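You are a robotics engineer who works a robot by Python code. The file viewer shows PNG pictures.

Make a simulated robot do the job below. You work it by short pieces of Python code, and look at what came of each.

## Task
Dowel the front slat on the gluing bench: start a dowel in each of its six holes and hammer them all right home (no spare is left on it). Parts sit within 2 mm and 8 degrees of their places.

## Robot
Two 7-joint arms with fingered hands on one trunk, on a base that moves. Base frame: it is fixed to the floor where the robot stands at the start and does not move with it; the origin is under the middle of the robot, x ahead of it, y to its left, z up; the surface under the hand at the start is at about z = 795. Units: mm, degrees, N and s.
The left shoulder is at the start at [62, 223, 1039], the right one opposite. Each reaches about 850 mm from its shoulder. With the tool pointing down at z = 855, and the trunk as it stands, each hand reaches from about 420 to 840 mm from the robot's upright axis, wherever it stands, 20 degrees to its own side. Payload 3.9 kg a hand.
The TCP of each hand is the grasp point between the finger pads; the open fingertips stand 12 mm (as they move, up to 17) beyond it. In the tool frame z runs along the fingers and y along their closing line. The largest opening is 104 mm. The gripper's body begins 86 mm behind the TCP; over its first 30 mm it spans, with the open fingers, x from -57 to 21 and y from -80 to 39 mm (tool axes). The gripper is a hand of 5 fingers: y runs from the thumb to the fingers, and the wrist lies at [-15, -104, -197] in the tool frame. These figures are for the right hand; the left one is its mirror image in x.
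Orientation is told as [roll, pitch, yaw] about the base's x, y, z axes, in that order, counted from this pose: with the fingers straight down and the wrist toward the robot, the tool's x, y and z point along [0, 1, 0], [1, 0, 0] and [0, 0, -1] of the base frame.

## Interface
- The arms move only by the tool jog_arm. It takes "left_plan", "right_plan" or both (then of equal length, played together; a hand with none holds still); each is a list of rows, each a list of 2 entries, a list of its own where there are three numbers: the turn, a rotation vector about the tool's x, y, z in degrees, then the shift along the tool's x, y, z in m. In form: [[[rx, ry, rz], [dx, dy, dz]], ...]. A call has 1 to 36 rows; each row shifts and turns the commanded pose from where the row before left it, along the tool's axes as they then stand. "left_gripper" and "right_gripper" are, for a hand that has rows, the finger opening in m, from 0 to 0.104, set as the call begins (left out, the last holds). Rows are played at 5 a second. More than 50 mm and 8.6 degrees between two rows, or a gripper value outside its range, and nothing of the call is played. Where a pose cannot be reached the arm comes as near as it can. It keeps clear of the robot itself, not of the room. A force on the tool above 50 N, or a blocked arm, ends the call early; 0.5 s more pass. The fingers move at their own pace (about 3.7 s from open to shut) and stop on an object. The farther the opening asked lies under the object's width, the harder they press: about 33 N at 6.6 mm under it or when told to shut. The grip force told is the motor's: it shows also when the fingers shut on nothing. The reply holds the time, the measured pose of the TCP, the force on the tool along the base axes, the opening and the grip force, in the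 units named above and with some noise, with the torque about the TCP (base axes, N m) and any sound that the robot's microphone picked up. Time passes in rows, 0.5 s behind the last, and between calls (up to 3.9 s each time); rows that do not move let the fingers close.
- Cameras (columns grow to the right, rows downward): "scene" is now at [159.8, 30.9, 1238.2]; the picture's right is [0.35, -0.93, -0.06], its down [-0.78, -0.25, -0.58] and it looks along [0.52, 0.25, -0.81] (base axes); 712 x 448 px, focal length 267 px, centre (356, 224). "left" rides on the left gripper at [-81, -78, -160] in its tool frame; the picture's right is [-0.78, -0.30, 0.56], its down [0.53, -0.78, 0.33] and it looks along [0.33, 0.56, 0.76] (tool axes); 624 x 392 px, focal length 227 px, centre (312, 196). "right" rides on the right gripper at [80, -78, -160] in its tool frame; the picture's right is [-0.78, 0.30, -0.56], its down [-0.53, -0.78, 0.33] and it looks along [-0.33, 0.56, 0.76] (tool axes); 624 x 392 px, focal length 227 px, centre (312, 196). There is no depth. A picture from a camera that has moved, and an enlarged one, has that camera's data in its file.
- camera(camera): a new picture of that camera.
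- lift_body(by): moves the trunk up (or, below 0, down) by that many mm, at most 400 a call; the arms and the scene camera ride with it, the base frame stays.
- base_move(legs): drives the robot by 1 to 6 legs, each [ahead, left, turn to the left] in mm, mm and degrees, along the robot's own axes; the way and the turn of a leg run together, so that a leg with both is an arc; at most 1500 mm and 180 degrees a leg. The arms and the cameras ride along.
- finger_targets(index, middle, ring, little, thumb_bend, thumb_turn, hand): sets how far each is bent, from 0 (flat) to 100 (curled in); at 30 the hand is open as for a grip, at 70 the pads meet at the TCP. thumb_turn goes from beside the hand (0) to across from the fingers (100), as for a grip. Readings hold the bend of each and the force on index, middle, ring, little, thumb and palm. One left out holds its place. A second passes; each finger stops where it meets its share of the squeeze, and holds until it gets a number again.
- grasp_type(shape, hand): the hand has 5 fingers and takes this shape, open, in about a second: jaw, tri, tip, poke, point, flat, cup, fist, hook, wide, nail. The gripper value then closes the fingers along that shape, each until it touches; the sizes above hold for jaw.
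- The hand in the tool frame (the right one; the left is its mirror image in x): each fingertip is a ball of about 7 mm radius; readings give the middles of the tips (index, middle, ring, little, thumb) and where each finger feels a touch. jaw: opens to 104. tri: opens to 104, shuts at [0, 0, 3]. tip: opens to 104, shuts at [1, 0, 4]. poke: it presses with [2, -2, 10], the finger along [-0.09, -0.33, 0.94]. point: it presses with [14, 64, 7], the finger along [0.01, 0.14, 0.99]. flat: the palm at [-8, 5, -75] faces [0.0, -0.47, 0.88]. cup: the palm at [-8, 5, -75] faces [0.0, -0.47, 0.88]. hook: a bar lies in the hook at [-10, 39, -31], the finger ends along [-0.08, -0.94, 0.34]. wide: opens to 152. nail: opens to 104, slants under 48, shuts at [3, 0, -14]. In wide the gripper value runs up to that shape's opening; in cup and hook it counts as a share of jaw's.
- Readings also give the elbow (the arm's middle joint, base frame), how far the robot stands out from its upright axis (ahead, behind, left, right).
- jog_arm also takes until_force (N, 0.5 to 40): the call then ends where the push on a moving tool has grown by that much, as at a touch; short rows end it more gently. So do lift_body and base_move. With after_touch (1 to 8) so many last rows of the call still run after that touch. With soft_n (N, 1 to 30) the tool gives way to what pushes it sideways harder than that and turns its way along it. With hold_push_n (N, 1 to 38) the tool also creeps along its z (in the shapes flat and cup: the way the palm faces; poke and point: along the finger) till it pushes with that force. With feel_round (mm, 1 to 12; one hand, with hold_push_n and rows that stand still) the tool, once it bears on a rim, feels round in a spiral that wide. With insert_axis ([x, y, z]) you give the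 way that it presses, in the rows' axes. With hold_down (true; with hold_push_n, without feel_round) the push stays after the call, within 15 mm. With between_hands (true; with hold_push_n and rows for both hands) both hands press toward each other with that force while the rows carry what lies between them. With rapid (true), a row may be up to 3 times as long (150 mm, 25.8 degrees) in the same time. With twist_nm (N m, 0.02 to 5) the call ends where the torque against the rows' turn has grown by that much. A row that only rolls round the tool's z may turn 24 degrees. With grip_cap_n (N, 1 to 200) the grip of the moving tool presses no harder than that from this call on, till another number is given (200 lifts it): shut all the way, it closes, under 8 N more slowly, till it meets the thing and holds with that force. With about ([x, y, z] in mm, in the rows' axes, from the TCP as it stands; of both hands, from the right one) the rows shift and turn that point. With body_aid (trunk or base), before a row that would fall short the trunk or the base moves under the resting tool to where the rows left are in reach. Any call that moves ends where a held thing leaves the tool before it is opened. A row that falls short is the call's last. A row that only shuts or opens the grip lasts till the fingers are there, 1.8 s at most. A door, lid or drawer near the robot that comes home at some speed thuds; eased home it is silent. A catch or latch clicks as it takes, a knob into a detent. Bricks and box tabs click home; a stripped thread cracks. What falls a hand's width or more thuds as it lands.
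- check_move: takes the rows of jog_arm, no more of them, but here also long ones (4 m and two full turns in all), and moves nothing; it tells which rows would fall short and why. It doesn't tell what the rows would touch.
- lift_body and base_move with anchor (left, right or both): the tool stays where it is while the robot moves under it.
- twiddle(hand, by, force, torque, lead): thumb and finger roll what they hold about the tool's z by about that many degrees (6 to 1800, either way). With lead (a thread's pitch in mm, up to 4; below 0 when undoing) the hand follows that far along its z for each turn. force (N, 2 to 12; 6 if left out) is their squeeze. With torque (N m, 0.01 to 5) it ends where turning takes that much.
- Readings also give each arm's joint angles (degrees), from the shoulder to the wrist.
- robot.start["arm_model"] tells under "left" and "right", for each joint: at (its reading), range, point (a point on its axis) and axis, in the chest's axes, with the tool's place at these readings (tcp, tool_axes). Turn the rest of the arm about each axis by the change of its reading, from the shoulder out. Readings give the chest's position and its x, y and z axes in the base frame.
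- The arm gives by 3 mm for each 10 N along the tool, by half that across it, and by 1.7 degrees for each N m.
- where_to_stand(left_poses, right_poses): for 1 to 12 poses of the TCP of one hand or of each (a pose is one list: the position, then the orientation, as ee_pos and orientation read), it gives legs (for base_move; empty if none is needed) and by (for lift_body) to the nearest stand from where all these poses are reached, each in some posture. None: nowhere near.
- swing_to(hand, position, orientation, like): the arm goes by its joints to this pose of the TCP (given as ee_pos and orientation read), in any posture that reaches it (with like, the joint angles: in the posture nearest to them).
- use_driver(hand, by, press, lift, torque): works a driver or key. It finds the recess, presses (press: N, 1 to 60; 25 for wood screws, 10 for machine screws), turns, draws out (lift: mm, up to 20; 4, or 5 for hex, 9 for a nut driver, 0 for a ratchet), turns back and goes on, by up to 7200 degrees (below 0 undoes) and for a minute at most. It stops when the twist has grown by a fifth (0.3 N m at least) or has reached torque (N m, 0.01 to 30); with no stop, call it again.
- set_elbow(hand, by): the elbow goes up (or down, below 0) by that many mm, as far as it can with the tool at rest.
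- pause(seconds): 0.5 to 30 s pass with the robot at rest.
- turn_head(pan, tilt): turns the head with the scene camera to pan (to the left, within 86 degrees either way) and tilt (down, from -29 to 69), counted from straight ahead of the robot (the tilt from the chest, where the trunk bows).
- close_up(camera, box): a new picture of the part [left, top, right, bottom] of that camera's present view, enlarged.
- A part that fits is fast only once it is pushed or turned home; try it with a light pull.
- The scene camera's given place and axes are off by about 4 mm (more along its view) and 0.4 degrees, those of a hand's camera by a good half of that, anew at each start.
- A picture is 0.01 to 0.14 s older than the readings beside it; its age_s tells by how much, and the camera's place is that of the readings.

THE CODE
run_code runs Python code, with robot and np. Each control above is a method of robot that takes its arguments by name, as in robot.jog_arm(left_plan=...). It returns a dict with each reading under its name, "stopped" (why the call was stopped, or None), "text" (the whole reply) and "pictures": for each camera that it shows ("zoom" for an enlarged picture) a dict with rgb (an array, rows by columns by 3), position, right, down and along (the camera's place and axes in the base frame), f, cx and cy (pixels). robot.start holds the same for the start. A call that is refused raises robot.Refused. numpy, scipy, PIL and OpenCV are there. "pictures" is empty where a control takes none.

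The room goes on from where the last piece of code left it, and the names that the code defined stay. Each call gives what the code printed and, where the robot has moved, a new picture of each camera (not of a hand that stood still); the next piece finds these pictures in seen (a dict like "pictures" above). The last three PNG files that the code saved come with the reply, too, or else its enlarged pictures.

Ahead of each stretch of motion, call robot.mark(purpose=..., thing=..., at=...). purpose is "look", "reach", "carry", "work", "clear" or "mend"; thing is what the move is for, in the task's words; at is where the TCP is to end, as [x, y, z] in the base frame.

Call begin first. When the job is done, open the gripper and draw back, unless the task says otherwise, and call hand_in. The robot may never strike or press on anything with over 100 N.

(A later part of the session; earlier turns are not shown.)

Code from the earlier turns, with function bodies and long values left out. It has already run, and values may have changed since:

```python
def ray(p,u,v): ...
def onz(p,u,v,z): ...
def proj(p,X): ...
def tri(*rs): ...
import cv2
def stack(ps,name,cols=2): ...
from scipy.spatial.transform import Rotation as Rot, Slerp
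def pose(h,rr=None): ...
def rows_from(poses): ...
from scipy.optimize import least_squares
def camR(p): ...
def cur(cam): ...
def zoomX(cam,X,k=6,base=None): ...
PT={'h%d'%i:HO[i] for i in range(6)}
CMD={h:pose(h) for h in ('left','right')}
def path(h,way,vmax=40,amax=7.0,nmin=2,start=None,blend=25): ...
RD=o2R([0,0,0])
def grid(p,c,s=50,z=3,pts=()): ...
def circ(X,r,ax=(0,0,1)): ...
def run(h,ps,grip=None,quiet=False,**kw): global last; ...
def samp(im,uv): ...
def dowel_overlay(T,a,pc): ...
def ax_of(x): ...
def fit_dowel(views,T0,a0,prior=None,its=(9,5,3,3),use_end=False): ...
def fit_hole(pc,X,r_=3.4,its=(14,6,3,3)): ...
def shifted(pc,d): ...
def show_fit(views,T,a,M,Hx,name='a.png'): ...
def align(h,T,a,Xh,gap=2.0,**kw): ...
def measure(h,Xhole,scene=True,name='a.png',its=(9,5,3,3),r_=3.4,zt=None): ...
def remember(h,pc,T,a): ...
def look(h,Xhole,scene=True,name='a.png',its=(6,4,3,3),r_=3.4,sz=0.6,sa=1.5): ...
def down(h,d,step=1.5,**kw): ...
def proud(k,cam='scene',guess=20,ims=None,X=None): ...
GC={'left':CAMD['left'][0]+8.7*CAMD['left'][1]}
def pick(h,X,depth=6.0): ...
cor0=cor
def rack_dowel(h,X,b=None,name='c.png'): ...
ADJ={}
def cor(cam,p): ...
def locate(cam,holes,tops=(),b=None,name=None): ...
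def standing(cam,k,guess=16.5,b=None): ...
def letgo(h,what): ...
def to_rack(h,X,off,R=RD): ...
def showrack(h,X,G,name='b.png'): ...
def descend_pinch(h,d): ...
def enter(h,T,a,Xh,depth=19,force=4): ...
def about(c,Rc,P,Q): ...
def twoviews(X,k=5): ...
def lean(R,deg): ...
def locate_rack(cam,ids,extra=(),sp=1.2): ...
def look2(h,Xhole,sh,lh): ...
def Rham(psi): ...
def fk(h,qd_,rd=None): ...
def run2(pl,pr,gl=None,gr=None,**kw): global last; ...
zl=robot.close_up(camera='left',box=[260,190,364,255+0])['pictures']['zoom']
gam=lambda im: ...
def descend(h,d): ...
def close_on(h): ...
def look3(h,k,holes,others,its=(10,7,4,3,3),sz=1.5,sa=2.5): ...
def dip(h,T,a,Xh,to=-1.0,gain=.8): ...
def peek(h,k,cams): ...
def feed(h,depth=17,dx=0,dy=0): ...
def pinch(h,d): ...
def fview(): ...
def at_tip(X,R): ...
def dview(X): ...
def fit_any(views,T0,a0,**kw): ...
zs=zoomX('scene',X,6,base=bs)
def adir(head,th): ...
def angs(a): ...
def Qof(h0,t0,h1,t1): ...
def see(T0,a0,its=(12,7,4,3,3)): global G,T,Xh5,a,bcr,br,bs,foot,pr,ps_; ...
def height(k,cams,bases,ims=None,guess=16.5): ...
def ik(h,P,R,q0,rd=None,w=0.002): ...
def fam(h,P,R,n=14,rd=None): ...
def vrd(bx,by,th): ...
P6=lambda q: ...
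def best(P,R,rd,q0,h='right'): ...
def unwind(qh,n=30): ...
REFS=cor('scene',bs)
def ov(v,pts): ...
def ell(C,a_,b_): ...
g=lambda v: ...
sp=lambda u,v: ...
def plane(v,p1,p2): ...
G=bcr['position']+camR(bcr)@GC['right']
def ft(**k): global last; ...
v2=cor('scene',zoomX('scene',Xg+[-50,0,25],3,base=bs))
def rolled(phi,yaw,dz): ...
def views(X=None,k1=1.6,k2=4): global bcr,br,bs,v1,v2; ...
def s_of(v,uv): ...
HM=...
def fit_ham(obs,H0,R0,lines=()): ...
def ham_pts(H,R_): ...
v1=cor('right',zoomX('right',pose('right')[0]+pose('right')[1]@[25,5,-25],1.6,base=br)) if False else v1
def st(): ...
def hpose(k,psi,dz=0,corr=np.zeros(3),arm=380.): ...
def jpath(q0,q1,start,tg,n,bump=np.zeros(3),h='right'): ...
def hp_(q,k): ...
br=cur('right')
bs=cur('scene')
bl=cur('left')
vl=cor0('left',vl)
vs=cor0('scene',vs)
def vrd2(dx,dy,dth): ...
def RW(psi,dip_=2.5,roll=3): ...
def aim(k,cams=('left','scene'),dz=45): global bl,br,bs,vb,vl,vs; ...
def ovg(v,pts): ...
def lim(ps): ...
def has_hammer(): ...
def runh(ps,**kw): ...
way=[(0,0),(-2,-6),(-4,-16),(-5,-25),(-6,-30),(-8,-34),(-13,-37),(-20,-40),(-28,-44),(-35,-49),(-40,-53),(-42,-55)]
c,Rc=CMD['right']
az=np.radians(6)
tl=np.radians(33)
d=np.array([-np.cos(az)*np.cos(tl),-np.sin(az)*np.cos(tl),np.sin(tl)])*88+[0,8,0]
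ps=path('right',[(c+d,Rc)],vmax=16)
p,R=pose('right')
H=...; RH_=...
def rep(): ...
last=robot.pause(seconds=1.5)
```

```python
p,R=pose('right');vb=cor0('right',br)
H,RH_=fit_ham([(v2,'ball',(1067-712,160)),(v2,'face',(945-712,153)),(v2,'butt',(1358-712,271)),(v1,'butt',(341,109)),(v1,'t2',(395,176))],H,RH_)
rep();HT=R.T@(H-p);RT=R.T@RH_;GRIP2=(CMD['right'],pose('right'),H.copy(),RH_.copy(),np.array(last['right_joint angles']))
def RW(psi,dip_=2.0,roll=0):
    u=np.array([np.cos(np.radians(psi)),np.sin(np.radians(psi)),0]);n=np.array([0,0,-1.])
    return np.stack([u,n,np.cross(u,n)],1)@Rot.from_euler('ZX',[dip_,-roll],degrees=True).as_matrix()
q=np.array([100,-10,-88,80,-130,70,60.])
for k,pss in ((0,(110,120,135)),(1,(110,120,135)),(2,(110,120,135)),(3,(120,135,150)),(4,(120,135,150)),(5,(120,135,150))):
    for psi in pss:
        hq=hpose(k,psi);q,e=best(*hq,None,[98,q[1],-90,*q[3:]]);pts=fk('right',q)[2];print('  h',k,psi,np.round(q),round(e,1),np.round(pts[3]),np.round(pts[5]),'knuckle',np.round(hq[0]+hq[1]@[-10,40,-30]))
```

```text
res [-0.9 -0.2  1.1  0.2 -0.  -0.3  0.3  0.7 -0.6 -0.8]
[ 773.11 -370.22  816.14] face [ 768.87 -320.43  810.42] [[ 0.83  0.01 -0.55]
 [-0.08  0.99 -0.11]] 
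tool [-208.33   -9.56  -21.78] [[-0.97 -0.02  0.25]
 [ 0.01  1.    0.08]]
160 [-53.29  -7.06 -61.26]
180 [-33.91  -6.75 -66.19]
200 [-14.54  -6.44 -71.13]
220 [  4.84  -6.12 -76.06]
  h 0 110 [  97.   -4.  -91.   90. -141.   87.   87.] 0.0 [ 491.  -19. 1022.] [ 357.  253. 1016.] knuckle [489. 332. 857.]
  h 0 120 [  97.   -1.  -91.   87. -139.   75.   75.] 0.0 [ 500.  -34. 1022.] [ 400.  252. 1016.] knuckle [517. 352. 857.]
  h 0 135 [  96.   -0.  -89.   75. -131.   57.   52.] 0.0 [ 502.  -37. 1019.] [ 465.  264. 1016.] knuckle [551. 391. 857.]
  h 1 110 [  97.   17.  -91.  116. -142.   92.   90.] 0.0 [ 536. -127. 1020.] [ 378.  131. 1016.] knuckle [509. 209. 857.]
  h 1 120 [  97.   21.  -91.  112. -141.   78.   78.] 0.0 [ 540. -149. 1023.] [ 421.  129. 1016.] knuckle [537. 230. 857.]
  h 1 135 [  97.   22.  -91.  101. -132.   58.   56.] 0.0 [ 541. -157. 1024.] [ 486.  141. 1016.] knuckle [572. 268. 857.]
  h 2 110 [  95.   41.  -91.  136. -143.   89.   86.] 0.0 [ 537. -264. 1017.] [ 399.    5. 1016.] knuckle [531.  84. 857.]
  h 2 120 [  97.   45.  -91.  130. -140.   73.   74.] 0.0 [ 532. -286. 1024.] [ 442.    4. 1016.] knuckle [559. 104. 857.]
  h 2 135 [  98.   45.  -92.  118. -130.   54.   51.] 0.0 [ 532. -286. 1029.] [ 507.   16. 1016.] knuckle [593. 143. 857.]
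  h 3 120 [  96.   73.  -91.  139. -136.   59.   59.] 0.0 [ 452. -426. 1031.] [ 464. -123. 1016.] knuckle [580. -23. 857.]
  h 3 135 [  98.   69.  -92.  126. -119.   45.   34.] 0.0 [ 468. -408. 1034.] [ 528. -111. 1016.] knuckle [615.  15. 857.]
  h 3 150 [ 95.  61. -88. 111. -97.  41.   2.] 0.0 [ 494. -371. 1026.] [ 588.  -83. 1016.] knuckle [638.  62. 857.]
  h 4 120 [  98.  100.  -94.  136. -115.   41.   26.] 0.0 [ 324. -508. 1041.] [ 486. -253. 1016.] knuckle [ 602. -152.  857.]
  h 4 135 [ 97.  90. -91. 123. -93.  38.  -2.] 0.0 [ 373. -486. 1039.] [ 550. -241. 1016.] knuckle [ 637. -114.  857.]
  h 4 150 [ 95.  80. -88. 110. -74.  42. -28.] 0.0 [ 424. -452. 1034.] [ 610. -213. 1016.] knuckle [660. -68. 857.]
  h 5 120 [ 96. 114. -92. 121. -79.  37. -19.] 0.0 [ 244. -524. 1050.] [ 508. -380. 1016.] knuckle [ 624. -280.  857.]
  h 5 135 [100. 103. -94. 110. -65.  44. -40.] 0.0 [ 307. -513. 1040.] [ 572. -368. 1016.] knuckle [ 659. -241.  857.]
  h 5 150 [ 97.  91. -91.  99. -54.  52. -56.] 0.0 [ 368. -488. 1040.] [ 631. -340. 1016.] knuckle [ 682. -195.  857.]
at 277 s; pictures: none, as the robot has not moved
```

```python
def RW(psi,dip_=3.0,roll=0):
    u=np.array([np.cos(np.radians(psi)),np.sin(np.radians(psi)),0]);n=np.array([0,0,-1.])
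    return np.stack([u,n,np.cross(u,n)],1)@Rot.from_euler('ZX',[dip_,-roll],degrees=True).as_matrix()
PSI={0:126,1:126,2:126,3:130,4:130,5:130}
q0=np.array(last['right_joint angles']);tg=hpose(0,PSI[0],45)
q1,e=best(*tg,None,[97,0,-88,87,-137,70,68]);print(np.round(q1),e)
c,Rc=CMD['right']
ps=[(c,Rc),(c+[0,0,6],Rc),(c+[-2,0,20],Rc)]+jpath(q0,q1,(c+[-5,2,40],Rc),tg,25,bump=[-125,-20,50])
for q in ps[::3]+[ps[-1]]: print(np.round(q[0]),'face',np.round(hp_(q,'face')),'ball',np.round(hp_(q,'ball')),'butt',np.round(hp_(q,'butt')),'kn',np.round(q[0]+q[1]@[-10,36,-18]))
print(lim(ps));ck=robot.check_move(right_plan=rows_from(ps+[hpose(0,PSI[0],d) for d in (100,-20)]))['text'];print(ck.split('\n')[0])
print('sheet foot',onz(REFS,262,178,834),onz(REFS,408,165,834),tri(ray(REFS,249,69),ray(cor0('scene',bs),305,43)),tri(ray(REFS,408,64),ray(cor0('scene',bs),481,54)))
```

```text
[  96.    3.  -86.   85. -136.   66.   67.] 0.00019662551834143382
[ 571. -368.  863.] face [ 773. -319.  816.] ball [ 780. -403.  826.] butt [ 549. -371.  963.] kn [ 584. -331.  876.]
[ 566. -366.  903.] face [ 768. -317.  856.] ball [ 775. -401.  866.] butt [ 544. -369. 1003.] kn [ 579. -329.  916.]
[ 571. -332.  891.] face [ 765. -251.  859.] ball [ 785. -332.  878.] butt [ 538. -331.  988.] kn [ 576. -292.  902.]
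[ 580. -273.  881.] face [ 750. -146.  868.] ball [ 786. -217.  900.] butt [ 531. -273.  971.] kn [ 573. -233.  887.]
[ 593. -196.  877.] face [722. -27. 880.] ball [769. -83. 925.] butt [ 530. -205.  956.] kn [ 574. -159.  877.]
[610. -99. 877.] face [681. 101. 892.] ball [732.  62. 948.] butt [ 537. -125.  943.] kn [582. -69. 871.]
[624.  16. 881.] face [627. 228. 900.] ball [674. 206. 968.] butt [551. -32. 933.] kn [590.  36. 868.]
[627. 142. 889.] face [559. 343. 904.] ball [596. 334. 980.] butt [563.  71. 926.] kn [592. 151. 869.]
[609. 269. 902.] face [479. 437. 902.] ball [500. 434. 985.] butt [566. 179. 923.] kn [579. 268. 875.]
[568. 373. 918.] face [397. 497. 896.] ball [402. 493. 981.] butt [550. 273. 927.] kn [545. 366. 884.]
[562. 383. 920.] face [387. 502. 895.] ball [391. 497. 980.] butt [547. 283. 927.] kn [540. 376. 886.]
(28, np.float64(7.646078753210197), np.float64(43.13575610063226))
every row is in reach
sheet foot [769.15 301.5  834.  ] [ 851.85 -105.97  834.  ] (array([ 766.12,  261.33, 1102.95]), [np.float64(3.2), np.float64(3.2)]) (array([1120.24, -103.93, 1029.09]), [np.float64(0.2), np.float64(0.2)])
at 277 s; pictures: scene
```

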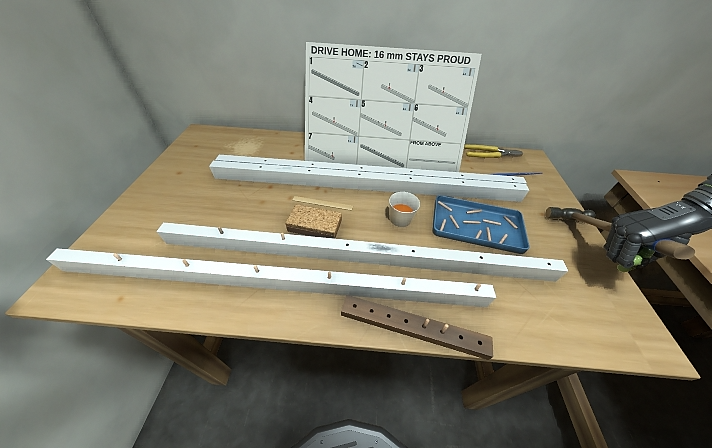

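```python
ps=[(c,Rc),(c+[0,0,6],Rc),(c+[-2,0,22],Rc)]+jpath(q0,q1,(c+[-5,2,46],Rc),tg,25,bump=[-125,-20,80])
ck=robot.check_move(right_plan=rows_from(ps))['text'];assert ck.startswith('every') and lim(ps)[1]<8.6 and lim(ps)[2]<50
robot.mark(purpose='carry',thing='hammer to the first dowel',at=[float(v) for v in tg[0]])
runh(ps+[ps[-1]]*2);st()
aim(0,dz=60)
```

```text
t 284.4 stopped: None
ee_pos [561.9, 380.6, 918.1] | orientation [-47.0, 84.2, -176.3] | ft_force [0.0, -0.2, -4.4] | moment [-0.3, -0.73, -0.01] | gripper_width 47.6 | finger_force 22.0 | finger forces [0.7, 0.1, 6.4, 15.2, 13.9, 7.2] | fingertips [[6.7, -5.5, -57.9], [-8.7, -7.9, -55.8], [-22.9, -10.4, -60.1], [-29.2, -20.2, -59.3], [-21.8, -14.8, -3.1]] | joint angles [100.7, 4.3, -90.8, 87.7, -133.4, 63.4, 71.5]
  + left_mean force : [0.02, 0.04, 0.06]
  + right_mean force : [-0.11, 0.05, -4.25]
  + right_touch : [[7.2, -3.6, -64.1], None, [-23.0, -8.2, -64.0], [-46.6, 9.9, -68.8], [5.4, -15.5, -75.1]]
  + right joints allow a turn about the tool's z of : [200.0, -90.0]
  ee_pos [561.9, 380.6, 918.1]
  mean force [-0.11, 0.05, -4.25]
  moment [-0.3, -0.73, -0.01]
  bend [100.0, 99.0, 98.0, 96.0, 37.0, 100.0]
  finger forces [0.7, 0.1, 6.4, 15.2, 13.9, 7.2]
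  fingertips [[6.7, -5.5, -57.9], [-8.7, -7.9, -55.8], [-22.9, -10.4, -60.1], [-29.2, -20.2, -59.3], [-21.8, -14.8, -3.1]]
  touch [[7.2, -3.6, -64.1], None, [-23.0, -8.2, -64.0], [-46.6, 9.9, -68.8], [5.4, -15.5, -75.1]]
at 284 s; pictures: scene, right, a.png
```

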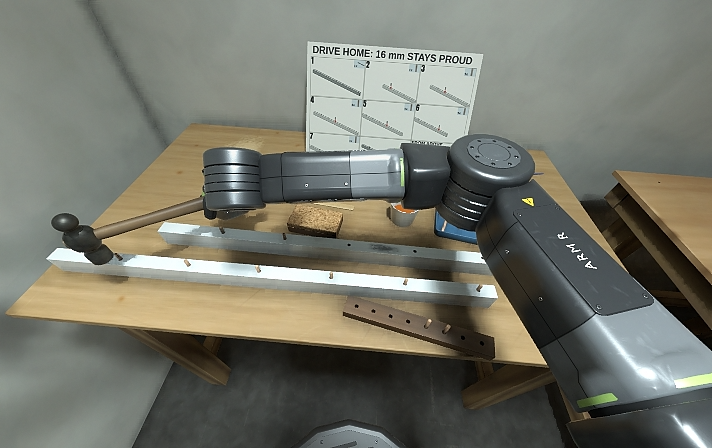

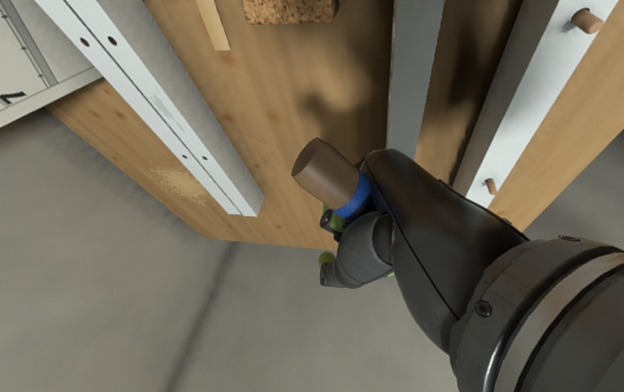

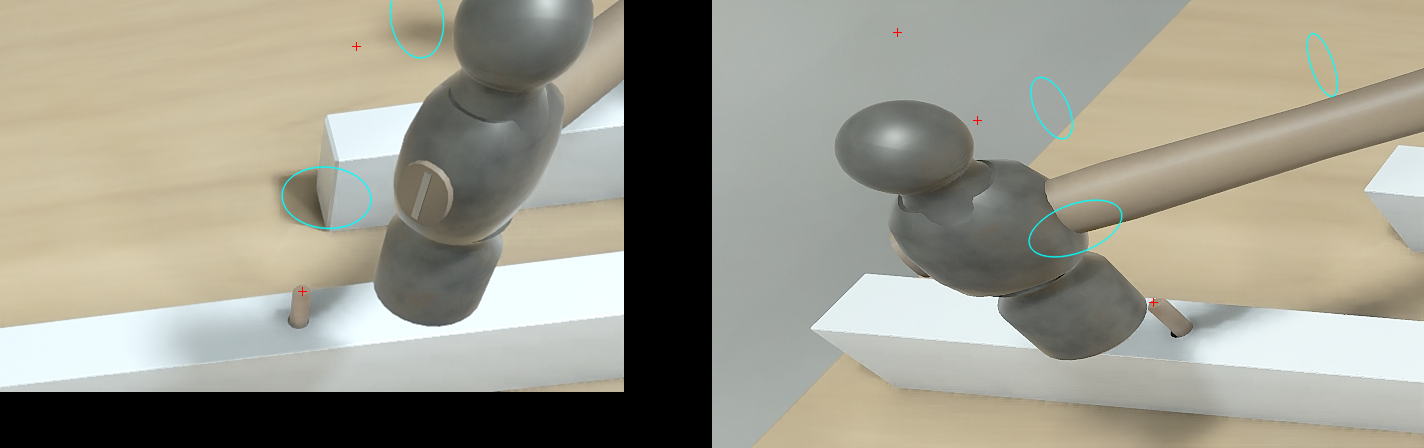

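```python
p,R=pose('right')
H,RH_=fit_ham([(vl,'ball',(523,26)),(vs,'ball',(905-712,147)),(vl,'face2',(426,290)),(vs,'face2',(1094-712,324)),(vl,'eye',(421,196)),(vb,'butt',(303,158)),(vb,'t2',(349,193))],p+R@HT,R@RT)
rep();HT=R.T@(H-p);RT=R.T@RH_
stack([ovg(v,ham_pts(H,RH_)+[H+RH_@HM['eye']]) for v in (vl,vs,vb)],'a.png',2)
```

```text
res [-0.6  0.5 -1.6  0.3  1.5 -1.2  0.4 -0.7 -0.4  0.6  0.8 -0.1 -1.3 -1. ]
[360.96 469.36 935.1 ] face [361.03 471.2  884.83] [[-0.72  0.7   0.02]
 [ 0.    0.04 -1.  ]] 
tool [-212.24    2.77  -59.08] [[-1.    0.04  0.09]
 [ 0.05  0.99  0.1 ]]
160 [-53.01  -4.14 -73.17]
180 [-33.11  -5.01 -74.93]
200 [-13.21  -5.87 -76.69]
220 [  6.7   -6.74 -78.45]
at 284 s; pictures: a.png
```

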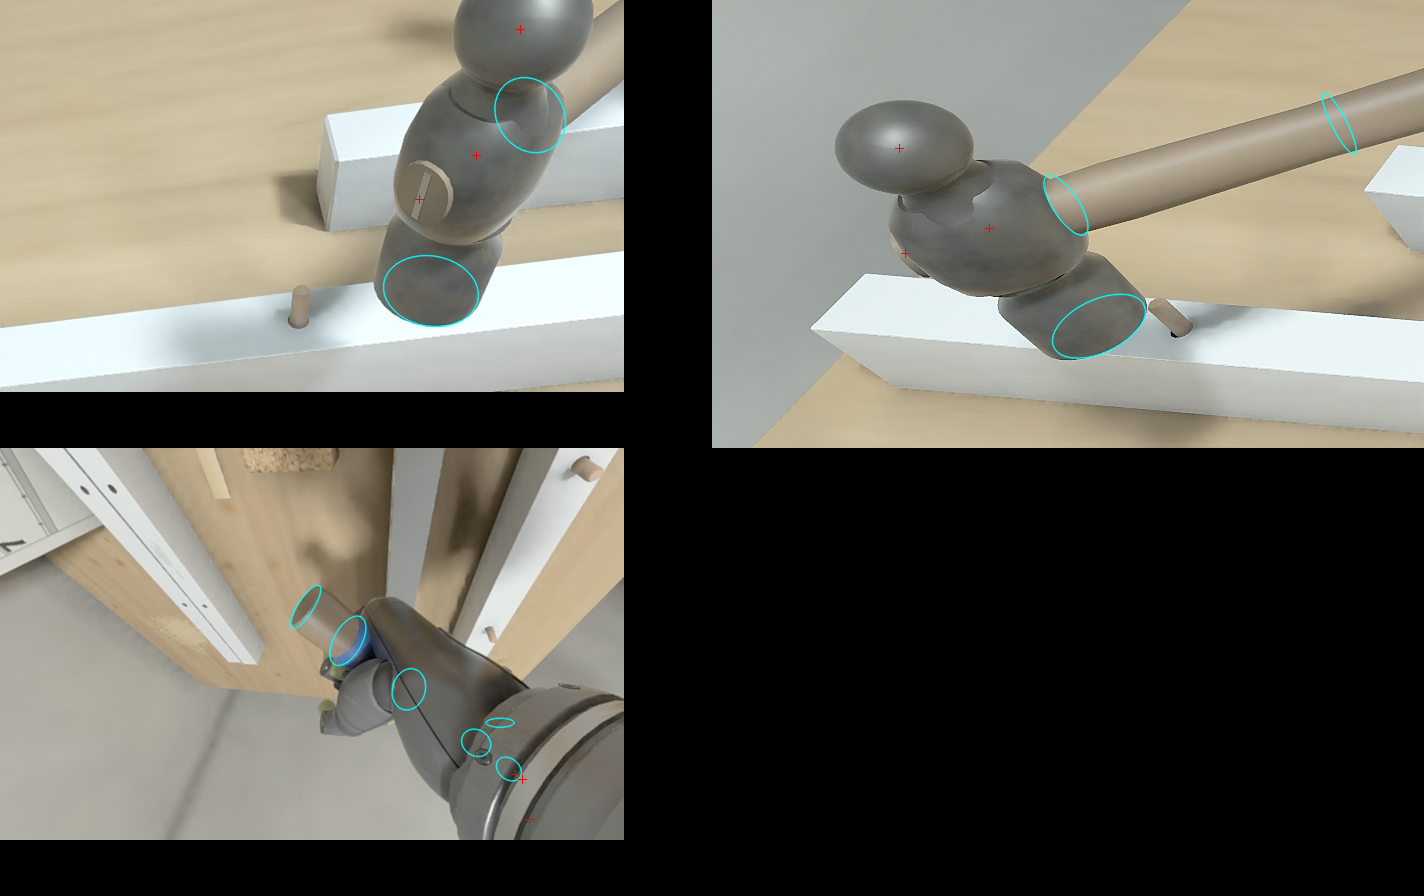

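```python
c,Rc=CMD['right'];HT=Rc.T@(H-c);RT=Rc.T@RH_
PSI={k:134 for k in range(6)}
def aim(k,dz=45,kl=4):
    global bs,bl,br,vl,vs,vb
    br=cur('right');bs=cur('scene');bl=cur('left');X=PT['h%d'%k]+[0,0,dz];vb=cor0('right',br)
    vl=zoomX('left',X,kl,base=bl);vs=zoomX('scene',X,5.5,base=bs)
    vl=cor0('left',vl) if vl else None;vs=cor0('scene',vs)
    p,R=CMD['right'];pts=ham_pts(p+R@HT,R@RT)+[PT['h%d'%k]+[0,0,16]]
    stack([ovg(v,pts) for v in (vl,vs) if v],'a.png',2)
tg=hpose(0,PSI[0],14);print('knuckle at contact',[np.round(hpose(0,134)[0]+hpose(0,134)[1]@v) for v in ([-10,40,-30],[-50,36,-75],[10,39,-86])])
runh(path('right',[tg],vmax=16));st()
aim(0,dz=55)
```

```text
knuckle at contact [array([554., 392., 862.]), array([495., 386., 870.]), array([533., 338., 868.])]
t 285.8 stopped: None
ee_pos [583.7, 408.5, 903.7] | orientation [-19.9, 83.7, -151.2] | ft_force [0.0, 0.1, -3.8] | moment [-0.3, -0.77, 0.01] | gripper_width 47.6 | finger_force 22.2 | finger forces [0.8, 0.0, 6.2, 15.7, 13.7, 7.2] | fingertips [[6.7, -5.5, -57.9], [-8.7, -7.9, -55.8], [-22.9, -10.4, -60.1], [-29.2, -20.2, -59.3], [-21.3, -12.4, -2.8]] | joint angles [100.1, -1.6, -91.5, 75.2, -130.8, 61.8, 66.0]
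  + right_touch : [[7.2, -4.7, -63.9], None, [-23.3, -8.4, -62.9], [-46.9, 9.2, -71.2], [6.5, -16.2, -75.0]]
  + right joints allow a turn about the tool's z of : [210.0, -70.0]
  ee_pos [583.7, 408.5, 903.7]
  mean force None
  moment [-0.3, -0.77, 0.01]
  bend [100.0, 99.0, 98.0, 96.0, 37.0, 100.0]
  finger forces [0.8, 0.0, 6.2, 15.7, 13.7, 7.2]
  fingertips [[6.7, -5.5, -57.9], [-8.7, -7.9, -55.8], [-22.9, -10.4, -60.1], [-29.2, -20.2, -59.3], [-21.3, -12.4, -2.8]]
  touch [[7.2, -4.7, -63.9], None, [-23.3, -8.4, -62.9], [-46.9, 9.2, -71.2], [6.5, -16.2, -75.0]]
at 286 s; pictures: scene, right, a.png
```

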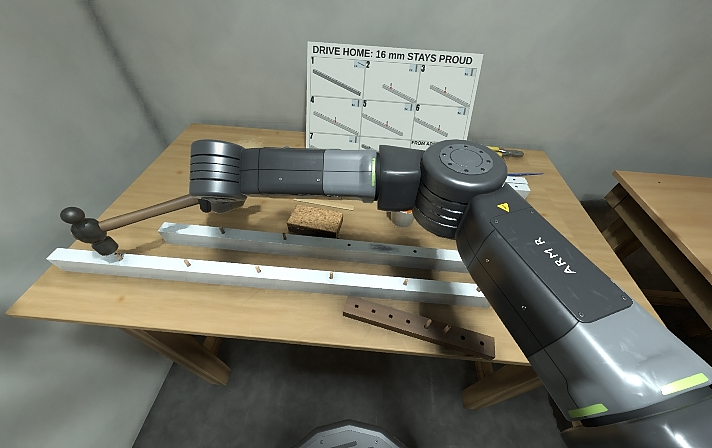

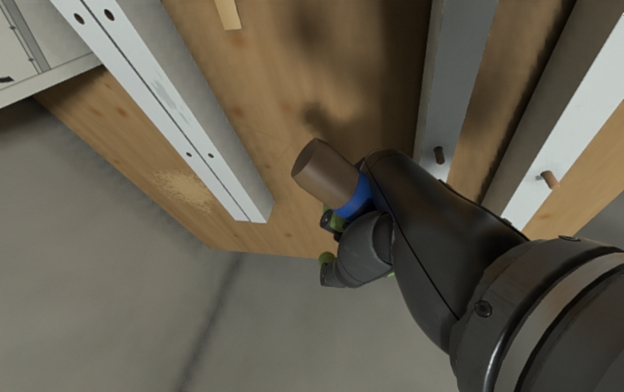

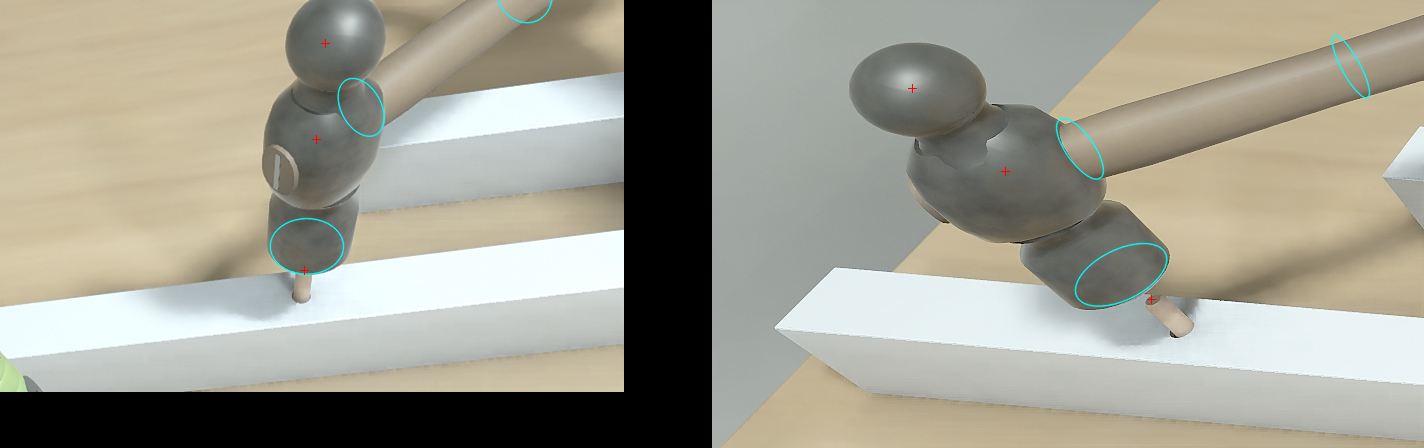

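```python
CORR=np.array([0.,1.5,0])
def blow(k,dzs):
    robot.mark(purpose='work',thing='hammer dowel %d home'%(k+1),at=[float(v) for v in hpose(k,PSI[k],0,CORR)[0]])
    run('right',[CMD['right']]+[hpose(k,PSI[k],d,CORR) for d in dzs],rapid=True)
    print([l for l in last['text'].split('\n') if not l.startswith(('left_','right_','chest','trunk','robot x','stands','head'))])
blow(0,[38,62,62,-10,-10,22,45])
aim(0,dz=50)
def dow(k,name='b.png',cams=('left','scene')):
    ims=[]
    for cam in cams:
        z=zoomX(cam,PT['h%d'%k]+[0,0,8],6,base={'left':bl,'scene':bs,'right':br}[cam])
        if z is None: continue
        z=cor0(cam,z);ims.append(grid(z,proj(z,PT['h%d'%k]+[0,0,8]),50,6,[]))
    stack(ims,name,len(ims))
dow(0)
```

```text
t 287.6 stopped: None
ee_pos [587.1, 407.4, 919.7] | orientation [-49.3, 81.5, 179.6] | ft_force [0.0, -0.6, -3.9] | moment [-0.26, -0.73, -0.02] | gripper_width 45.6 | finger_force 23.2 | finger forces [0.1, 0.0, 9.3, 16.6, 12.1, 9.1] | fingertips [[5.0, -5.3, -57.0], [-9.1, -7.2, -56.2], [-22.9, -9.2, -61.4], [-31.1, -20.0, -60.8], [-21.2, -12.5, -3.0]] | joint angles [100.5, 0.1, -89.4, 76.0, -128.5, 59.9, 66.2]
  + right_touch : [None, None, [-23.0, -6.7, -64.0], [-46.8, 11.1, -71.2], [5.8, -16.5, -75.2]]
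  + right joints allow a turn about the tool's z of : [210.0, -80.0]
['time_s: 287.6', "right joints allow a turn about the tool's z of: [210.0, -80.0]"]
at 288 s; pictures: scene, right, a.png, b.png
```

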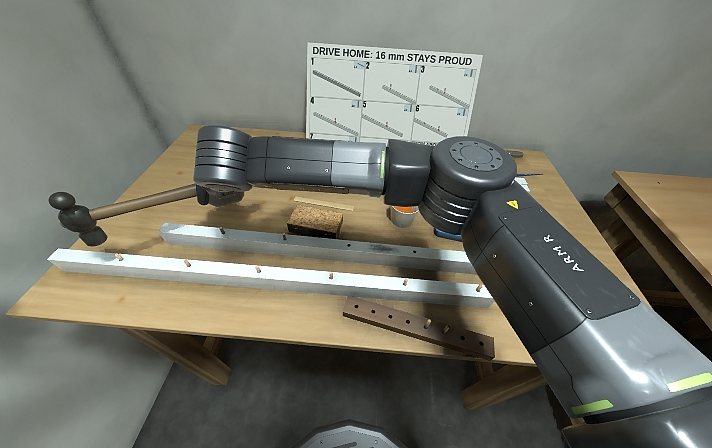

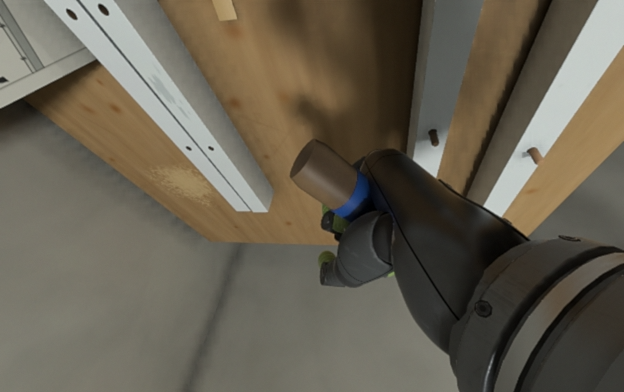

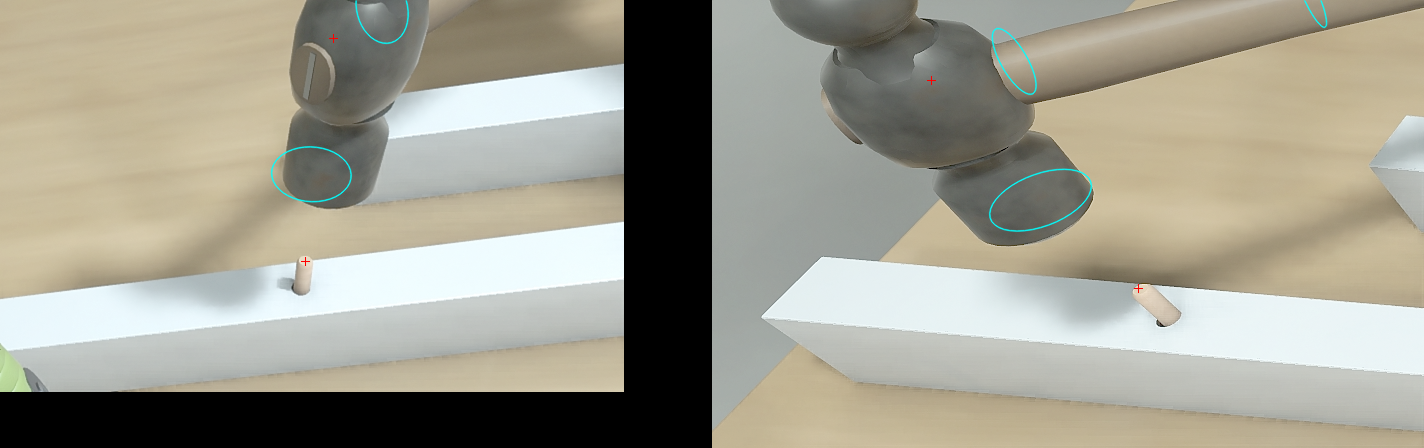

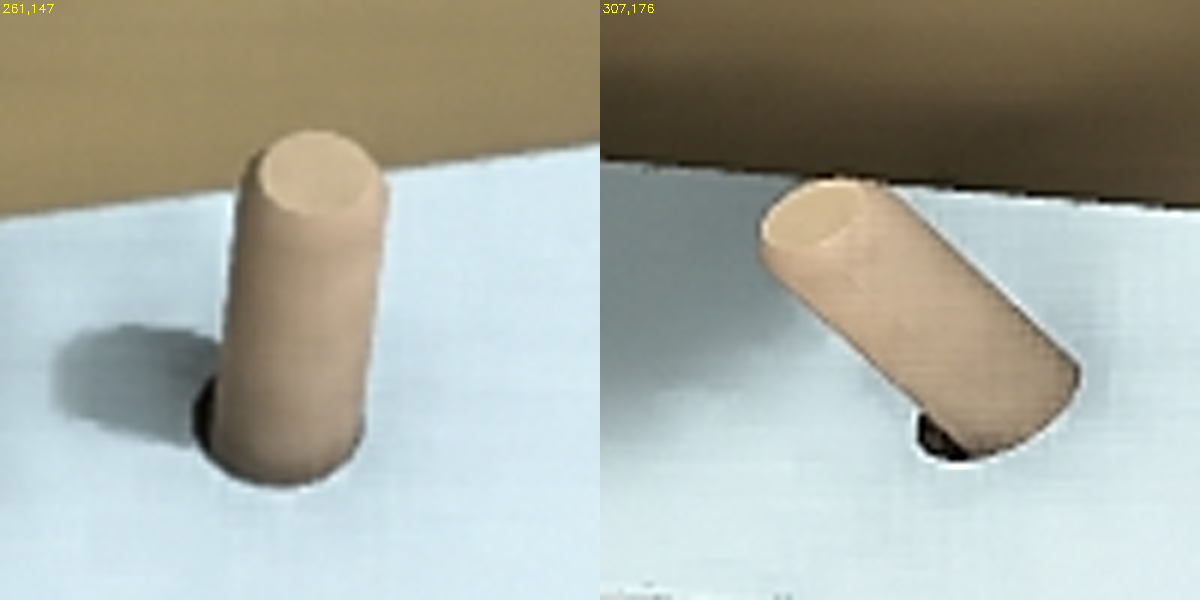

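```python
def head_pts(H,R_,v):
    P=[];C=[];n=R_[:,1];B_=H+R_@HM['ball'];d=B_-v['position'];d/=np.linalg.norm(d)
    s=np.cross(n,d);s/=np.linalg.norm(s);up=np.cross(s,d);up*=-np.sign(up@n)
    for th in np.linspace(-1.7,1.7,21): P.append(B_+12.3*(np.cos(th)*up+np.sin(th)*s));C.append(B_)
    F=H+48.3*n;d=F-v['position'];s=np.cross(n,d);s/=np.linalg.norm(s);w=np.cross(s,n);w*=-np.sign(w@d)
    for th in np.linspace(-1.3,1.3,17): P.append(F+13.7*(np.cos(th)*w+np.sin(th)*s));C.append(F-6*n*np.cos(th))
    for t in (32,36,40,44):
        for sg in (1,-1): P.append(H+t*n+13.8*sg*s);C.append(H+t*n)
    return np.array(P),np.array(C)
def fit_head(views,H0,R0,its=(30,14,6,4)):
    x=np.zeros(4)
    mk=lambda x:(H0+x[:3],R0@Rot.from_euler('x',x[3],degrees=True).as_matrix())
    for rng_ in its:
        M=[]
        for v in views:
            im=np.log(cv2.GaussianBlur(v['rgb'].astype(np.float32),(0,0),1.0)+10)
            P,C=head_pts(*mk(x),v);uv=proj(v,P);n=uv-proj(v,C);n/=np.linalg.norm(n,axis=1)[:,None]
            ds=np.arange(-rng_,rng_+.01,.5);Q=uv[:,None]+ds[None,:,None]*n[:,None]
            ci=samp(im,Q-2*n[:,None]).mean(-1);co=samp(im,Q+2*n[:,None]).mean(-1);gr=np.minimum(co-ci,.6+.1*(co-ci))*(ci<np.log(80))
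            j=gr.argmax(1);ar=np.arange(len(j));q=Q[ar,j];Hh,Ww=v['rgb'].shape[:2]
            ok=(gr[ar,j]>.15)&(j>0)&(j<len(ds)-1)&(q[:,0]>4)&(q[:,0]<Ww-4)&(q[:,1]>4)&(q[:,1]<Hh-4)
            M.append((v,ok,q,n))
        f=lambda x:np.concatenate([((proj(v,head_pts(*mk(x),v)[0])-q)*n).sum(1)[ok]/2 for v,ok,q,n in M]+[x/[8,8,5,6]])
        x=least_squares(f,x,loss='soft_l1').x
    return (*mk(x),x,M)
def aim(k,cams=('left','scene'),upd=True):
    global bs,bl,br,H,RH_,HT,RT
    br=cur('right');bs=cur('scene');bl=cur('left');c,Rc=CMD['right'];H0=c+Rc@HT;R0=Rc@RT
    vv=[zoomX(cam,H0+[0,0,-10],kk,base=b) for cam,kk,b in (('left',3.3+.5*k,bl),('scene',5,bs)) if cam in cams]
    vv=[cor0(cam,v) for cam,v in zip(cams,vv) if v is not None]
    H,RH_,x,M=fit_head(vv,H0,R0);print('head moved',x,'n',[m[1].sum() for m in M],'face',H+RH_@HM['face'],'normal',RH_[:,1])
    if upd: HT=Rc.T@(H-c);RT=Rc.T@RH_
    stack([ovg(v,list(head_pts(H,RH_,v)[0][::2])+[circ(H+RH_@HM['face'],12.1,RH_[:,1]),PT['h%d'%k]+[0,0,16]]) for v in vv],'a.png',2)
CORR=np.zeros(3);aim(0)
```

```text
head moved [-4.43 -6.    1.19 -0.4 ] n [np.int64(44), np.int64(42)] face [383.21 497.67 896.07] normal [-0.04  0.05 -1.  ]
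at 288 s; pictures: a.png
```

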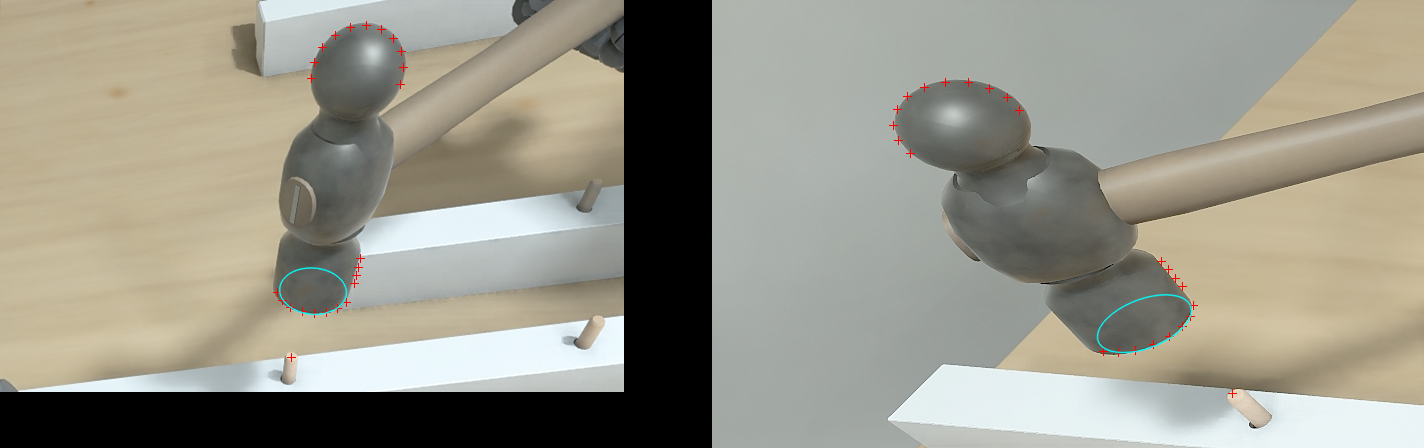

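```python
blow(0,[68,88,88,-26,-8,25,45])
aim(0);dow(0)
```

```text
t 289.8 stopped: None
ee_pos [592.0, 413.2, 917.6] | orientation [-48.4, 81.1, -179.6] | ft_force [0.0, -0.2, -5.1] | moment [-0.26, -0.84, -0.02] | gripper_width 46.7 | finger_force 26.4 | finger forces [0.5, 0.1, 11.4, 13.5, 11.1, 16.4] | fingertips [[5.7, -4.7, -58.1], [-9.1, -7.2, -56.2], [-22.1, -9.5, -62.6], [-29.0, -19.2, -61.3], [-22.3, -13.0, -3.0]] | joint angles [100.8, -0.9, -90.1, 73.7, -127.4, 58.8, 65.5]
  + right_touch : [[5.5, -5.1, -64.5], None, [-21.9, -6.5, -65.1], [-47.4, 9.6, -72.0], [5.6, -15.6, -75.3]]
  + right joints allow a turn about the tool's z of : [210.0, -80.0]
['time_s: 289.8', "right joints allow a turn about the tool's z of: [210.0, -80.0]"]
head moved [-3.52 -2.98  0.64  2.5 ] n [np.int64(46), np.int64(36)] face [382.29 497.41 895.56] normal [-0.08  0.02 -1.  ]
at 290 s; pictures: scene, right, a.png, b.png
```

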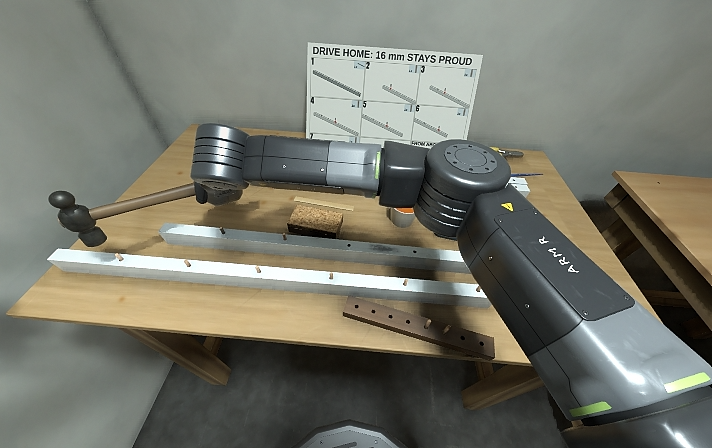

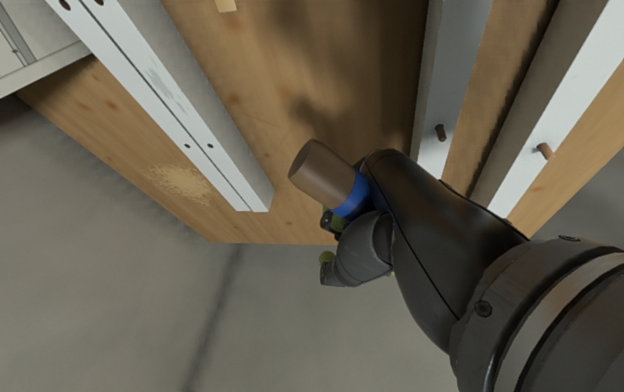

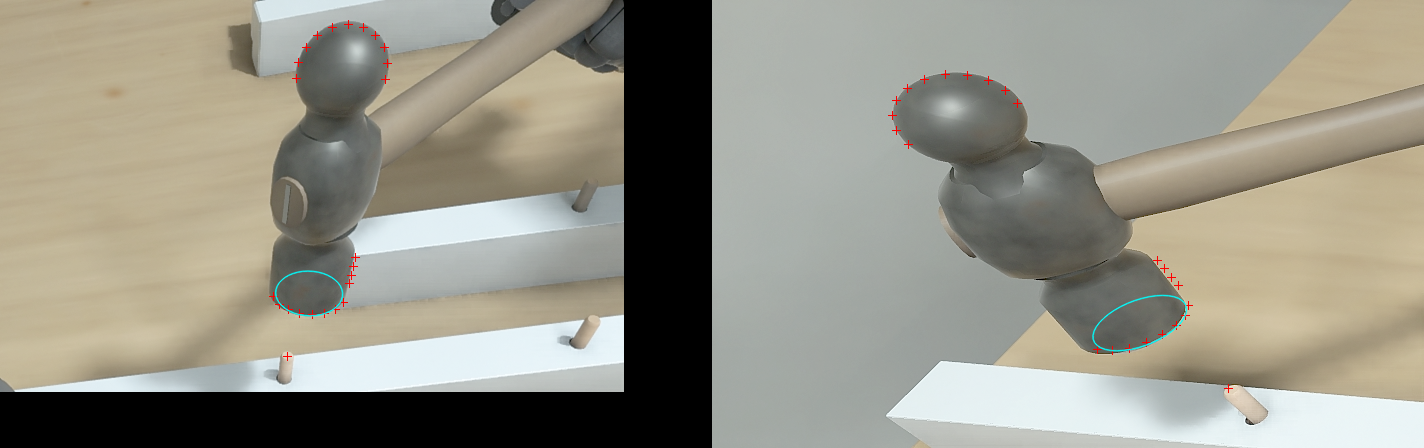

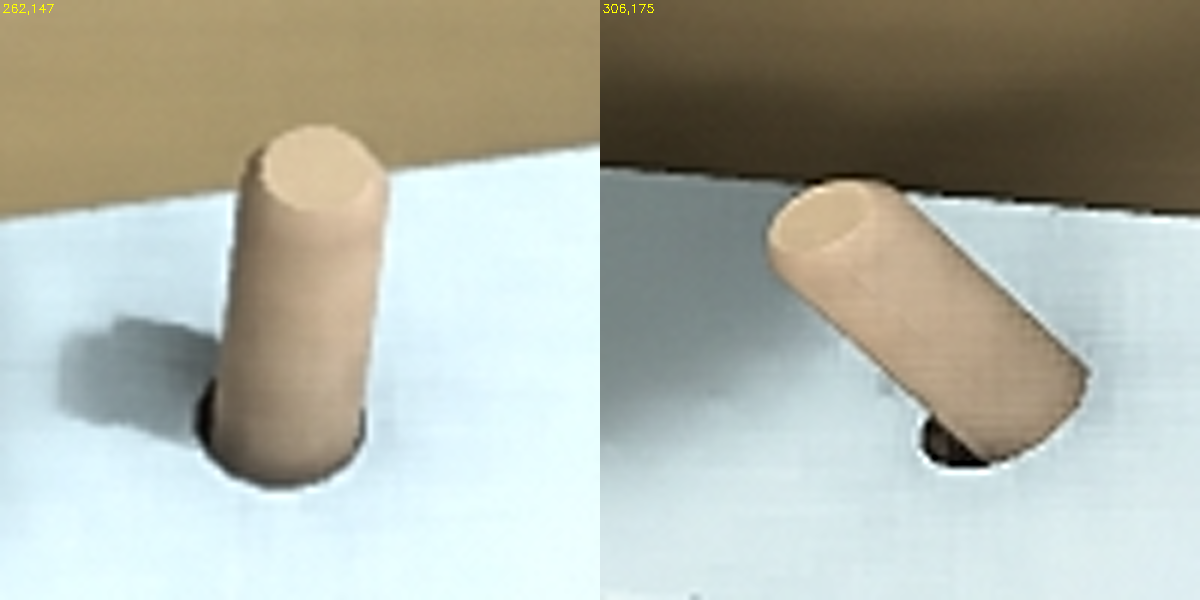

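```python
CMD['left']=pose('left')
tl_=PT['h0']+[0,0,33]
pl_=path('left',[(tl_+[-12,3,28],RD),(tl_,RD)],vmax=24,blend=20)
pr_=path('right',[hpose(1,PSI[1],45)],vmax=28)
print(len(pl_),len(pr_))
robot.mark(purpose='reach',thing='first dowel, for a light pull',at=[float(v) for v in PT['h0']+[0,0,13]])
run2(pl_,pr_,gl=15)
bl=cur('left');bs=cur('scene')
bcl=locate('left',[],tops=[PT['h0']+[0,0,16]],b=bl)
G=cor0('left',bl)['position']+camR(cor0('left',bl))@GC['left']
zl=cor0('left',zoomX('left',PT['h0']+[0,0,16],5,base=bl));zs=cor0('scene',zoomX('scene',PT['h0']+[0,0,22],6,base=bs))
print('G',G,'top px',proj(zl,PT['h0']+[0,0,16]))
stack([ov(v,[circ(PT['h0'],3.4),circ(PT['h0']+[0,0,16],2.1),G]) for v in (zl,zs)],'a.png',2)
```

```text
10 7
t 292.3 stopped: None
ee_pos [390.0, 501.2, 868.1] | orientation [0.2, 0.0, 0.1] | ft_force [0.3, -0.4, -0.1] | moment [-0.01, -0.03, 0.03] | gripper_width 15.6 | finger_force 0.1 | finger forces [0.0, 0.1, 0.0, 0.0, 0.0, 0.0] | fingertips [[-0.4, 13.9, 4.3], [8.8, -3.9, -47.7], [25.4, -7.0, -55.7], [36.0, -7.7, -62.3], [0.8, -15.4, 1.6]] | joint angles [78.7, 73.7, -59.6, 108.7, 81.8, -64.1, 8.6]
  + right_touch : [[6.5, -5.7, -64.4], None, [-21.7, -7.0, -64.9], [-47.8, 10.6, -72.4], [5.8, -16.6, -74.0]]
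  + left joints allow a turn about the tool's z of : [170.0, -170.0]
  + right joints allow a turn about the tool's z of : [270.0, -130.0]
t 292.3 stopped: None
ee_pos [615.8, 293.1, 921.2] | orientation [-60.1, 82.3, 168.6] | ft_force [-0.7, 0.0, -4.7] | moment [-0.31, -0.75, 0.02] | gripper_width 46.7 | finger_force 25.9 | finger forces [0.5, 0.0, 11.4, 12.8, 10.9, 16.6] | fingertips [[5.7, -4.7, -58.1], [-9.1, -7.2, -56.2], [-22.1, -9.5, -62.6], [-29.0, -19.2, -61.3], [-22.3, -13.0, -3.0]] | joint angles [100.7, 21.2, -90.3, 99.8, -131.8, 60.5, 70.4]
  + right_touch : [[6.5, -5.7, -64.4], None, [-21.7, -7.0, -64.9], [-47.8, 10.6, -72.4], [5.8, -16.6, -74.0]]
  + left joints allow a turn about the tool's z of : [170.0, -170.0]
  + right joints allow a turn about the tool's z of : [270.0, -130.0]
Traceback (most recent call last):
  File "code168", line 10, in <module>
    bcl=locate('left',[],tops=[PT['h0']+[0,0,16]],b=bl)
  File "code36", line 27, in locate
    print('located',len(pairs),x,'max res px',np.abs(r_).max().round(1))
                                              ~~~~~~~~~~~~~~^^
ValueError: zero-size array to reduction operation maximum which has no identity
at 292 s; pictures: scene, right, left, 1267_zoom.png
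```

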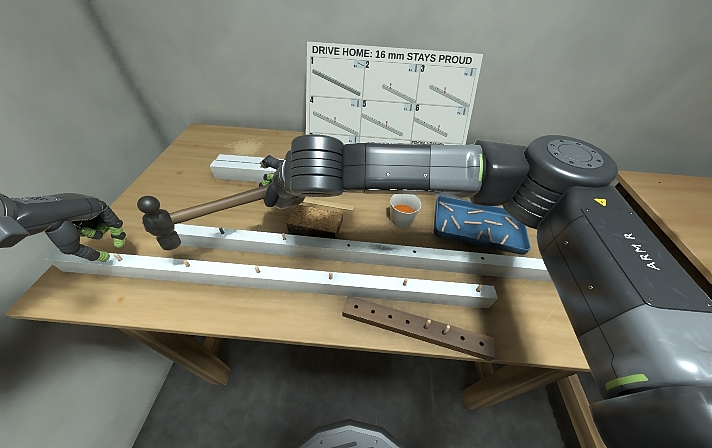

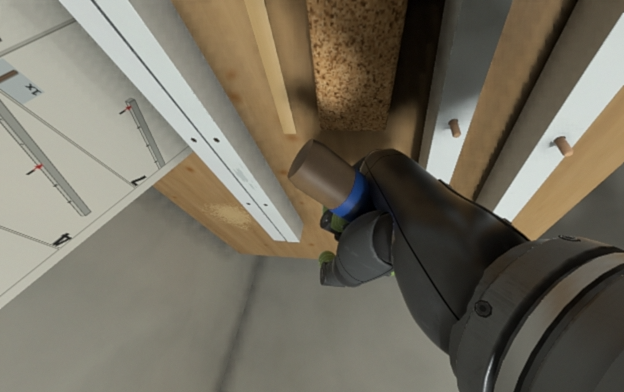

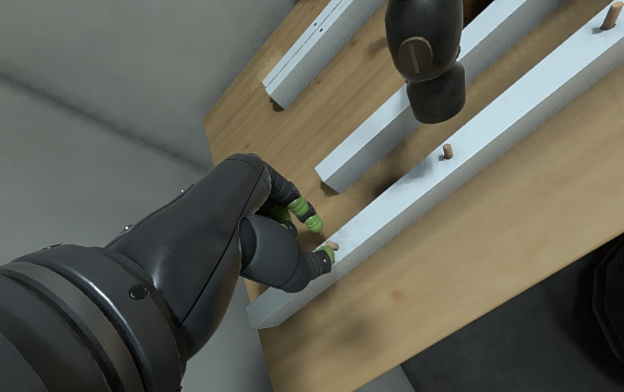

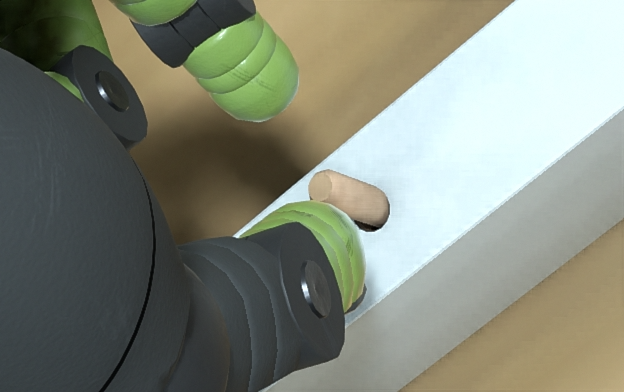

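```python
ADJ.pop('left',None);ADJ.pop('scene',None)
zz=[cor0('left',zoomX('left',PT['h%d'%k]+[0,0,10],6,base=bl)) for k in range(3)]
stack([grid(z,proj(z,PT['h%d'%k]+[0,0,9]),110,2,[proj(z,circ(PT['h%d'%k],3.4)),proj(z,circ(PT['h%d'%k]+[0,0,16],2.1))]) for k,z in enumerate(zz)],'a.png',3)
b0=cor0('left',bl);print(b0['position']+camR(b0)@GC['left'])
```

```text
[390.26 498.49 864.83]
at 292 s; pictures: a.png
```

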